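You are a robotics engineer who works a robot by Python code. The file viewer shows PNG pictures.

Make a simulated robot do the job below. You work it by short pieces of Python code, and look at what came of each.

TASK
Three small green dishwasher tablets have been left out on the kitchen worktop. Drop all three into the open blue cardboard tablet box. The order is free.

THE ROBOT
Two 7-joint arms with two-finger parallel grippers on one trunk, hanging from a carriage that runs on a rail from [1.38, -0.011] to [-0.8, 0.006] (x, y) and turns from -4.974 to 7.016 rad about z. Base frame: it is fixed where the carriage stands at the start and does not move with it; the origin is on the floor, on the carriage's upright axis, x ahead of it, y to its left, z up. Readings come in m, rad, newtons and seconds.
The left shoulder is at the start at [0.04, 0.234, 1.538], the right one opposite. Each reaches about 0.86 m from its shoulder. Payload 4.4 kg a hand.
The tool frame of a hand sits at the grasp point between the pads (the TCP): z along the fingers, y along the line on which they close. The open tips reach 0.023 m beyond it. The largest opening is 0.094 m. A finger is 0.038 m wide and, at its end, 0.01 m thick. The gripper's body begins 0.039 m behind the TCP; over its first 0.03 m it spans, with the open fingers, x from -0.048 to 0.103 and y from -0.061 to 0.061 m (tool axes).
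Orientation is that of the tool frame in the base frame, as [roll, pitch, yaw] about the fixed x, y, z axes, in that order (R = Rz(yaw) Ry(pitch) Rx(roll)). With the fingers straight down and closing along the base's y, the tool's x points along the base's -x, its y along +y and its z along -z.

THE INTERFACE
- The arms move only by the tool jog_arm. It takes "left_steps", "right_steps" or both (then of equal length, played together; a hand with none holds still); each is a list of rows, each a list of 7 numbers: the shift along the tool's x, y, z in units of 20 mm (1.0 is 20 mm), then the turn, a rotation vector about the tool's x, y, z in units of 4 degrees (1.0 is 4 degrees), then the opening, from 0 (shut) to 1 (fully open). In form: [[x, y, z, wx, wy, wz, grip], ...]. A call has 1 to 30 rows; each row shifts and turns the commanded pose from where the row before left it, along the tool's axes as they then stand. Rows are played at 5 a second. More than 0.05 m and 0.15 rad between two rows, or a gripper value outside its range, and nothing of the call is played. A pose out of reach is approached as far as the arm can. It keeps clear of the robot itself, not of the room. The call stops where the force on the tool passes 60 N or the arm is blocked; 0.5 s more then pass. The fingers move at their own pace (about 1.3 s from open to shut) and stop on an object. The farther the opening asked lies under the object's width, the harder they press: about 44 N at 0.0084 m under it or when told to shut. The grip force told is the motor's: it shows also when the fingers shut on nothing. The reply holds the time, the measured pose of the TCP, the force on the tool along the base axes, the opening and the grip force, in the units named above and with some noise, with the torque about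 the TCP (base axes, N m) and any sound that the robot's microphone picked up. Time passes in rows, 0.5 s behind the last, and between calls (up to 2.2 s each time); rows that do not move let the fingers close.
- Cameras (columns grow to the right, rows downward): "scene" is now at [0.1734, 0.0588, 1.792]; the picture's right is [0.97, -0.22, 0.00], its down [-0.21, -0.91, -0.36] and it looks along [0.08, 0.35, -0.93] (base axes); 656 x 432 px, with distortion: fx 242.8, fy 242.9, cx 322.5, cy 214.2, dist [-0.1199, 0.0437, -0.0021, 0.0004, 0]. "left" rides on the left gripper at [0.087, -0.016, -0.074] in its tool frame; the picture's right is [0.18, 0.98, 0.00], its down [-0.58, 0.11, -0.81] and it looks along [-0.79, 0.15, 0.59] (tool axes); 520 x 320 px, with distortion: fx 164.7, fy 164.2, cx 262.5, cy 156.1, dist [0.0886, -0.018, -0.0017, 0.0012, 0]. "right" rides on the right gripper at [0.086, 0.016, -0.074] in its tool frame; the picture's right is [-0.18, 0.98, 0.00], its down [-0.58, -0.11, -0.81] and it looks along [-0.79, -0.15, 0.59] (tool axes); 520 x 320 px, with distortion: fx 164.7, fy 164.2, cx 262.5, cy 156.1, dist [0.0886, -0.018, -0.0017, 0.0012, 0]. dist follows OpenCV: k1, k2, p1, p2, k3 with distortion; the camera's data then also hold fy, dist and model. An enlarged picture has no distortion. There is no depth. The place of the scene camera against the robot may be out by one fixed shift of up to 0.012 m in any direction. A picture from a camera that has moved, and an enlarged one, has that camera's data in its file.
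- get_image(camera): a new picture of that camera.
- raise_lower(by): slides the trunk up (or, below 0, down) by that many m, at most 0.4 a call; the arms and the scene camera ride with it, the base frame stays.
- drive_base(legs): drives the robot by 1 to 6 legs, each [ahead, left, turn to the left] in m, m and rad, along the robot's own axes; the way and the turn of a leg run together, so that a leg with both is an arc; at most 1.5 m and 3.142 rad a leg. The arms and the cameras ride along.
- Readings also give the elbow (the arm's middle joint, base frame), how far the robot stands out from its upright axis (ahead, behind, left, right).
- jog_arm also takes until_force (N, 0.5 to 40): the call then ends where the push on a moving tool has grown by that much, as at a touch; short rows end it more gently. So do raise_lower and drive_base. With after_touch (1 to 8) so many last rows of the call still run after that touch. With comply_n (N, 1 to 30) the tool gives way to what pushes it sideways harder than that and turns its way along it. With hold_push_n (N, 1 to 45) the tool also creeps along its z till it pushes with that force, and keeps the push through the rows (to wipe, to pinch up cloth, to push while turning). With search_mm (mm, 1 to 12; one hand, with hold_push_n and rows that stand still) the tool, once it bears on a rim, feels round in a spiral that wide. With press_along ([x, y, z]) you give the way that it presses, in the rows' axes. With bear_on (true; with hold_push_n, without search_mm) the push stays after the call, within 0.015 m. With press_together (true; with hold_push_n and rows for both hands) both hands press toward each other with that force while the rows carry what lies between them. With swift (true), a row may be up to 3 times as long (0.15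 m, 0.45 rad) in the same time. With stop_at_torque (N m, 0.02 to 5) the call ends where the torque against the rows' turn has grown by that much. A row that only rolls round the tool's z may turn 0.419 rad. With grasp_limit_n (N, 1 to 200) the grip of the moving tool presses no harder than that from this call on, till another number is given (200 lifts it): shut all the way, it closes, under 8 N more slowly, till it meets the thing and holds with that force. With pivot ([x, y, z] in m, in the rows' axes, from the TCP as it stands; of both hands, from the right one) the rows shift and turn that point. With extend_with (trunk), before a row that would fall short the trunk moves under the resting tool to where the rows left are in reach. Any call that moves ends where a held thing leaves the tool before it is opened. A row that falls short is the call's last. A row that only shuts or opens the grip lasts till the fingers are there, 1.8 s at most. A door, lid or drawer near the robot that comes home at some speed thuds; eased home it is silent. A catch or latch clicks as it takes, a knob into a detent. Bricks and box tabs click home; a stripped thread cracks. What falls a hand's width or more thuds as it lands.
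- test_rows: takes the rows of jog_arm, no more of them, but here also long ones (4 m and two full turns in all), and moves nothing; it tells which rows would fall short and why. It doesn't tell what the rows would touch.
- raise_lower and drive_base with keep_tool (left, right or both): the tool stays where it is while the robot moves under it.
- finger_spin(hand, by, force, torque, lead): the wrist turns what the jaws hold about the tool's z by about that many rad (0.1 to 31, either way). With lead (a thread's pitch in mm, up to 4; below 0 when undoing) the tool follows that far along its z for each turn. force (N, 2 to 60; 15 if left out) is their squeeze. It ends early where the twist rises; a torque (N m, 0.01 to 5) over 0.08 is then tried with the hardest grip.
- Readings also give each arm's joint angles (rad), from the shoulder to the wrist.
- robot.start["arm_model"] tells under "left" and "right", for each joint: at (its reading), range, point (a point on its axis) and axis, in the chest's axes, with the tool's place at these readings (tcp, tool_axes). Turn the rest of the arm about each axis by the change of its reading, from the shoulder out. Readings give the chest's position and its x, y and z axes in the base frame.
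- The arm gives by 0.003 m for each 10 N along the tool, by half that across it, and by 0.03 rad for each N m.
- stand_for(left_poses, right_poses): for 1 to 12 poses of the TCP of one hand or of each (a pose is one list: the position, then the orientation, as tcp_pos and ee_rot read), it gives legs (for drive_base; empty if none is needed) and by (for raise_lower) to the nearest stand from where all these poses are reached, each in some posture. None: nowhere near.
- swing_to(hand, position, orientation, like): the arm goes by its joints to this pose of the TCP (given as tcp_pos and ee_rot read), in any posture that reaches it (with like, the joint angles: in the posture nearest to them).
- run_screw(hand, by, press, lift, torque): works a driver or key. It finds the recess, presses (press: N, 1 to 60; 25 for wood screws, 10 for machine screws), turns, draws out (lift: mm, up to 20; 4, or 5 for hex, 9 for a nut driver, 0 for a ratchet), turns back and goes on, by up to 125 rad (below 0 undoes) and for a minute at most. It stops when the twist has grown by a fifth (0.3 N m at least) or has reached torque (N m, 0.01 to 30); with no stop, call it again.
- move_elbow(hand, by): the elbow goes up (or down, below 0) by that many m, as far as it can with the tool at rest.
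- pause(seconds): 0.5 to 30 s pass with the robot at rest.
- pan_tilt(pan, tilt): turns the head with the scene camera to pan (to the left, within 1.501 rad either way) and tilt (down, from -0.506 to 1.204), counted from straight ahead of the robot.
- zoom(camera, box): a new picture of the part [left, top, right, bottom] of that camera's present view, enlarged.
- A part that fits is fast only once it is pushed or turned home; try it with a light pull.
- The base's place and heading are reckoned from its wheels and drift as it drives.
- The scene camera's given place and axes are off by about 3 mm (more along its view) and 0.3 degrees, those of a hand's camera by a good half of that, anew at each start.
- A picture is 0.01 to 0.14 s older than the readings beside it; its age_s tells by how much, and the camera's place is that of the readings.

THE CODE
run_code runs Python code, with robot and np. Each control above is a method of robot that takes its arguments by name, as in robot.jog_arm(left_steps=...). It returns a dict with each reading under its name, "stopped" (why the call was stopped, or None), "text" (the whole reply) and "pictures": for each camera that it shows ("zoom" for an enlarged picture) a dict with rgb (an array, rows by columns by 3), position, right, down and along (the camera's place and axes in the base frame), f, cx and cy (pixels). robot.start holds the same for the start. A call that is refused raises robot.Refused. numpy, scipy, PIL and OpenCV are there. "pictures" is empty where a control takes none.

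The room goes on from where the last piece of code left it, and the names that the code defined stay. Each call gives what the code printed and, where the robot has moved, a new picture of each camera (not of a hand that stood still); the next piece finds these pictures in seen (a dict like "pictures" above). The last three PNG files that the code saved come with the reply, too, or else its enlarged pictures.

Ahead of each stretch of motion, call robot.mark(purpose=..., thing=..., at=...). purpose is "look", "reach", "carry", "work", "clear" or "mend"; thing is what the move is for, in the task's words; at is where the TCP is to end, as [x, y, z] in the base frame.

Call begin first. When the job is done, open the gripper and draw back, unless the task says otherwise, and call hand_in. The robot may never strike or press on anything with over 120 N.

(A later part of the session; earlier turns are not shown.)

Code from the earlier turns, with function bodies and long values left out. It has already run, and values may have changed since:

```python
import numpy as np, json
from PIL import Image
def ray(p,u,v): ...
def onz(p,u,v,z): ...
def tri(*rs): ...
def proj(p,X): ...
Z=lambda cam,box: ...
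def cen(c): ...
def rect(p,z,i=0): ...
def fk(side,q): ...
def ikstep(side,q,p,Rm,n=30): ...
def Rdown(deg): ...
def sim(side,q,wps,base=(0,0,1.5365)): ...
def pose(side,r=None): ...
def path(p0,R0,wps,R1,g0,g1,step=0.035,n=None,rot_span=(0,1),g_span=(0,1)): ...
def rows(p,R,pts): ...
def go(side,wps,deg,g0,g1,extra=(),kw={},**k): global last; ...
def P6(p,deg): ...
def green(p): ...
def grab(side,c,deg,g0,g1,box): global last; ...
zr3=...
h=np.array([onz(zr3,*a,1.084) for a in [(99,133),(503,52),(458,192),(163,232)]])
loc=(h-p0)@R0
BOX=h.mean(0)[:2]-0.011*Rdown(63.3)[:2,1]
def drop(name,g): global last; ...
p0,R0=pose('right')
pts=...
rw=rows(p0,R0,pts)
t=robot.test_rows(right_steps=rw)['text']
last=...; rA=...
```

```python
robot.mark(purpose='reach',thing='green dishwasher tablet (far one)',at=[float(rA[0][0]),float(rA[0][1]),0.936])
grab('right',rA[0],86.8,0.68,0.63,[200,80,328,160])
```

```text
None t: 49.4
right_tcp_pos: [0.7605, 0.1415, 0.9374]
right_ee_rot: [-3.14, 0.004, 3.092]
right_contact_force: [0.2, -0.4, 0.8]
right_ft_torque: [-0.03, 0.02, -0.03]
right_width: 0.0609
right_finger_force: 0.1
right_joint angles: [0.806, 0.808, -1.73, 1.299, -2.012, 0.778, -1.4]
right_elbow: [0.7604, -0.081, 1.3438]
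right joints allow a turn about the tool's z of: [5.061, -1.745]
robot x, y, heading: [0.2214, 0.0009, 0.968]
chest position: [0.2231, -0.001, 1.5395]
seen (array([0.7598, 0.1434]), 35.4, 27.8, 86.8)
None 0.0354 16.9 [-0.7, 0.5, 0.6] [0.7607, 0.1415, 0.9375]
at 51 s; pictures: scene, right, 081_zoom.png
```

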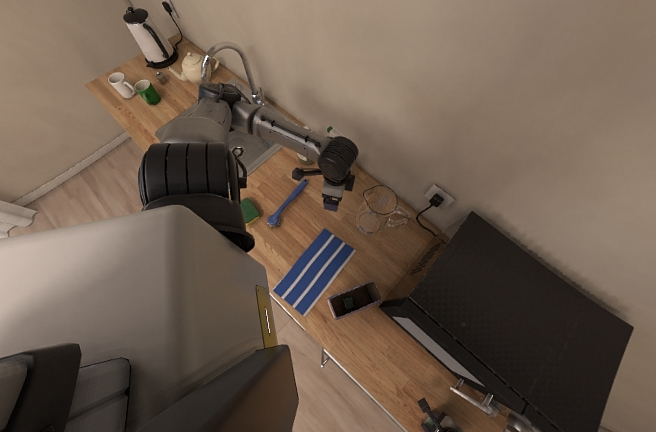

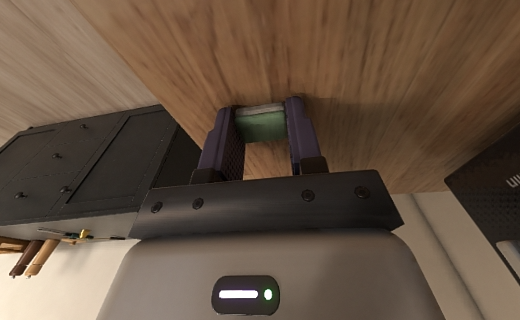

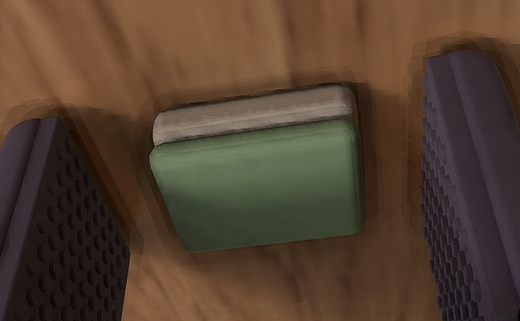

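```python
p0,R0=pose('right')
pts=path(p0,R0,[(0.748,0.139,0.975),(0.70,0.135,1.015),(0.60,0.135,1.065),(0.45,0.167,1.118),(0.37,0.21,1.135),(0.3225,0.243,1.128)],Rdown(63.3),0,0,rot_span=(0.2,0.8))
rw=rows(p0,R0,pts)
t=robot.test_rows(right_steps=rw)['text'];print(len(rw),t)
if 'every row' in t:
    robot.mark(purpose='carry',thing='green dishwasher tablet (far one) to the blue tablet box',at=[0.323,0.244,1.076])
    last=robot.jog_arm(right_steps=rw);print(last['stopped'],last['right_tcp_pos'],last['right_width'],last['right_contact_force'])
    zr4=Z('right',[130,20,390,180])
```

```text
20 every row is in reach
None [0.3241, 0.2416, 1.1292] 0.0353 [-0.1, 0.8, -0.4]
at 56 s; pictures: scene, right, 086_zoom.png
```

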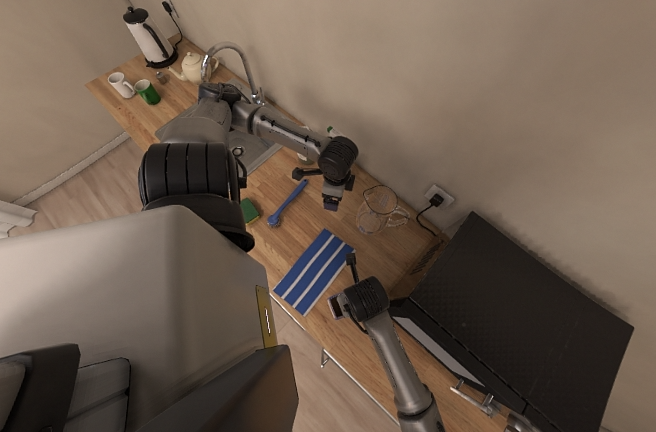

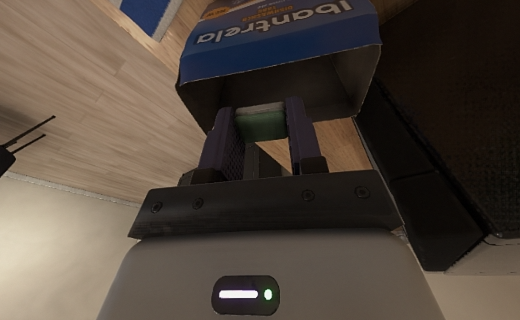

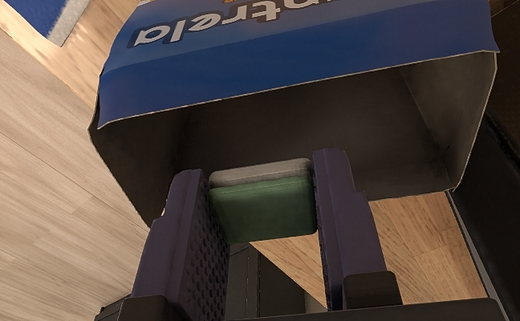

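```python
h=np.array([onz(zr4,*a,1.084) for a in [(98,128),(499,51),(453,190)]]);c=(h[0]+h[2])/2;print(h,c)
assert np.linalg.norm(c[:2]-[0.327,0.252])<0.005
BOX=np.array([0.3230,0.2440])
drop('green dishwasher tablet (far one)',0.5)
if last['right_width']>0.043:
    p0,R0=pose('right')
    pts=path(p0,R0,[(0.324,0.242,1.12),(0.37,0.20,1.148),(0.50,0.10,1.15)],Rdown(63.3),0.5,1,g_span=(0.3,0.9))
    rw=rows(p0,R0,pts)
    t=robot.test_rows(right_steps=rw)['text'];print(len(rw),t)
    if 'every row' in t:
        robot.mark(purpose='clear',thing='blue tablet box',at=[0.50,0.10,1.15])
        last=robot.jog_arm(right_steps=rw);print(last['stopped'],last['right_tcp_pos'],last['right_width'],last['right_contact_force'])
        zbx=Z('scene',[320,270,392,330])
        Image.fromarray((255*(zbx['rgb']/255.)**0.55).astype(np.uint8)).save('box4.png')
```

```text
[[0.2715 0.2018 1.084 ]
 [0.3322 0.3262 1.084 ]
 [0.3828 0.3008 1.084 ]] [0.3271 0.2513 1.084 ]
None t: 57.0
right_tcp_pos: [0.3227, 0.2434, 1.0756]
right_ee_rot: [-3.14, -0.001, 2.678]
right_contact_force: [-0.6, 0.0, 0.4]
right_ft_torque: [0.01, -0.01, 0.0]
right_width: 0.0353
right_finger_force: 16.5
right_joint angles: [0.737, 0.171, -1.686, 1.852, -2.428, 1.578, 0.021]
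right_elbow: [0.6054, 0.0855, 1.2578]
right joints allow a turn about the tool's z of: [3.491, -3.665]
robot x, y, heading: [0.2214, 0.0009, 0.968]
chest position: [0.2236, -0.002, 1.5383]
t: 57.8
left_tcp_pos: [0.0824, 0.4262, 1.1829]
left_ee_rot: [-3.14, 0.0, -2.642]
left_contact_force: [-0.3, -0.5, -0.3]
left_mean force: [-0.08, -0.11, 0.06]
left_ft_torque: [-0.02, 0.02, 0.02]
left_width: 0.0853
left_finger_force: 0.1
left_joint angles: [-0.298, 1.089, -0.164, 2.36, 0.909, -1.581, 0.284]
left_elbow: [-0.2317, 0.331, 1.3599]
right_tcp_pos: [0.3227, 0.2435, 1.0756]
right_ee_rot: [-3.14, -0.001, 2.678]
right_contact_force: [-0.8, 0.1, 0.7]
right_mean force: [0.01, 0.22, 0.32]
right_ft_torque: [-0.01, 0.02, 0.0]
right_width: 0.0475
right_finger_force: 0.2
right_joint angles: [0.737, 0.171, -1.686, 1.852, -2.428, 1.578, 0.021]
right_elbow: [0.6054, 0.0855, 1.2578]
right joints allow a turn about the tool's z of: [3.491, -3.665]
trunk travel left (down, up): [-0.676, 0.094]
robot x, y, heading: [0.2214, 0.0009, 0.968]
stands out: [0.364, 0.094, 0.648, 0.328]
chest position: [0.2236, -0.002, 1.5383]
chest axes: [[0.5668, 0.8239, 0.0], [-0.8239, 0.5668, 0.0], [0.0, 0.0, 1.0]]
head pan, tilt: [1.346, 1.201]
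11 every row is in reach
None [0.4994, 0.1002, 1.1489] 0.0937 [0.5, 0.0, 0.0]
at 60 s; pictures: scene, right, box4.png
```

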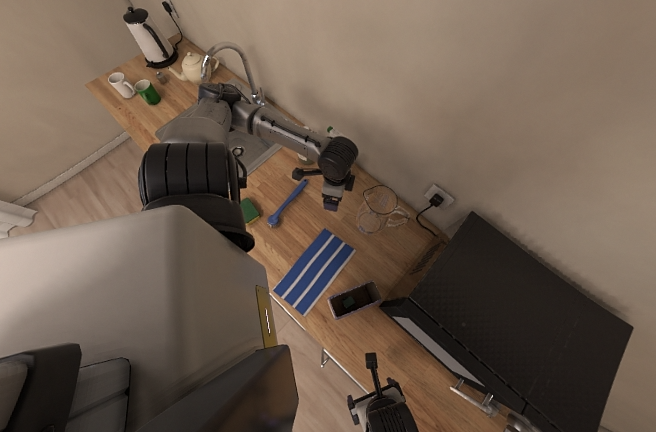

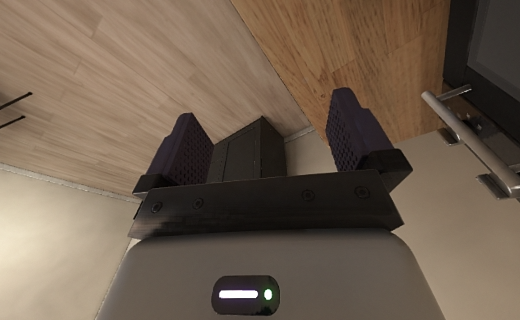

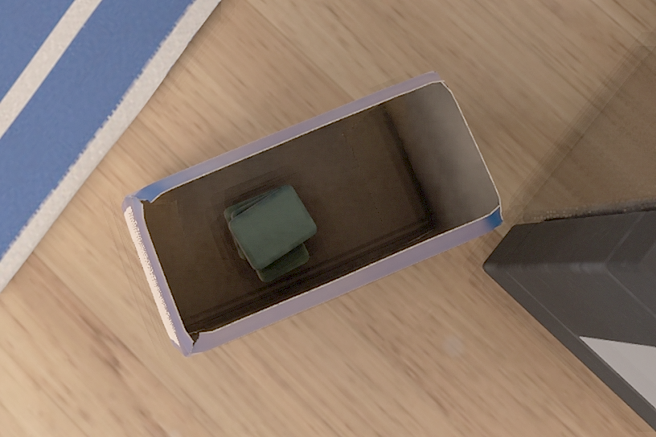

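```python
ims=[Z('scene',[336,291,364,313])['rgb'].astype(float) for _ in range(4)]
a=np.mean(ims,0);Image.fromarray(np.clip(255*(a/110.)**0.8,0,255).astype(np.uint8)).save('pile.png')
Image.fromarray(Z('scene',[200,150,520,432])['rgb']).save('final.png')
```

```text
at 60 s; pictures: pile.png, final.png
```

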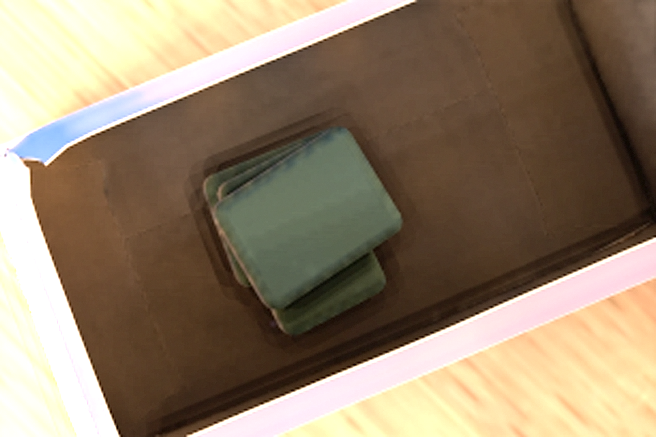

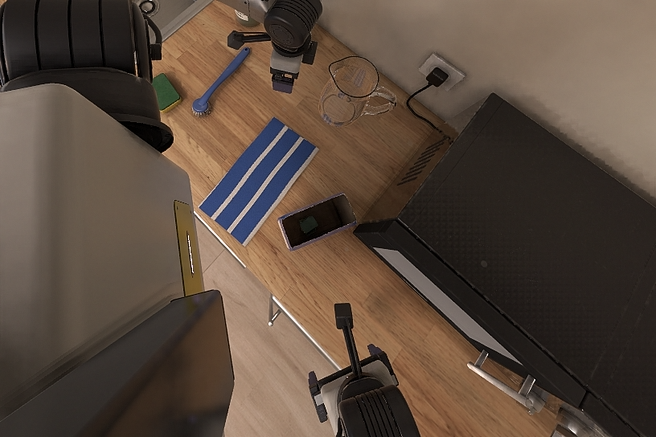

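Request:
hand_in()

```text
Handed in.
```

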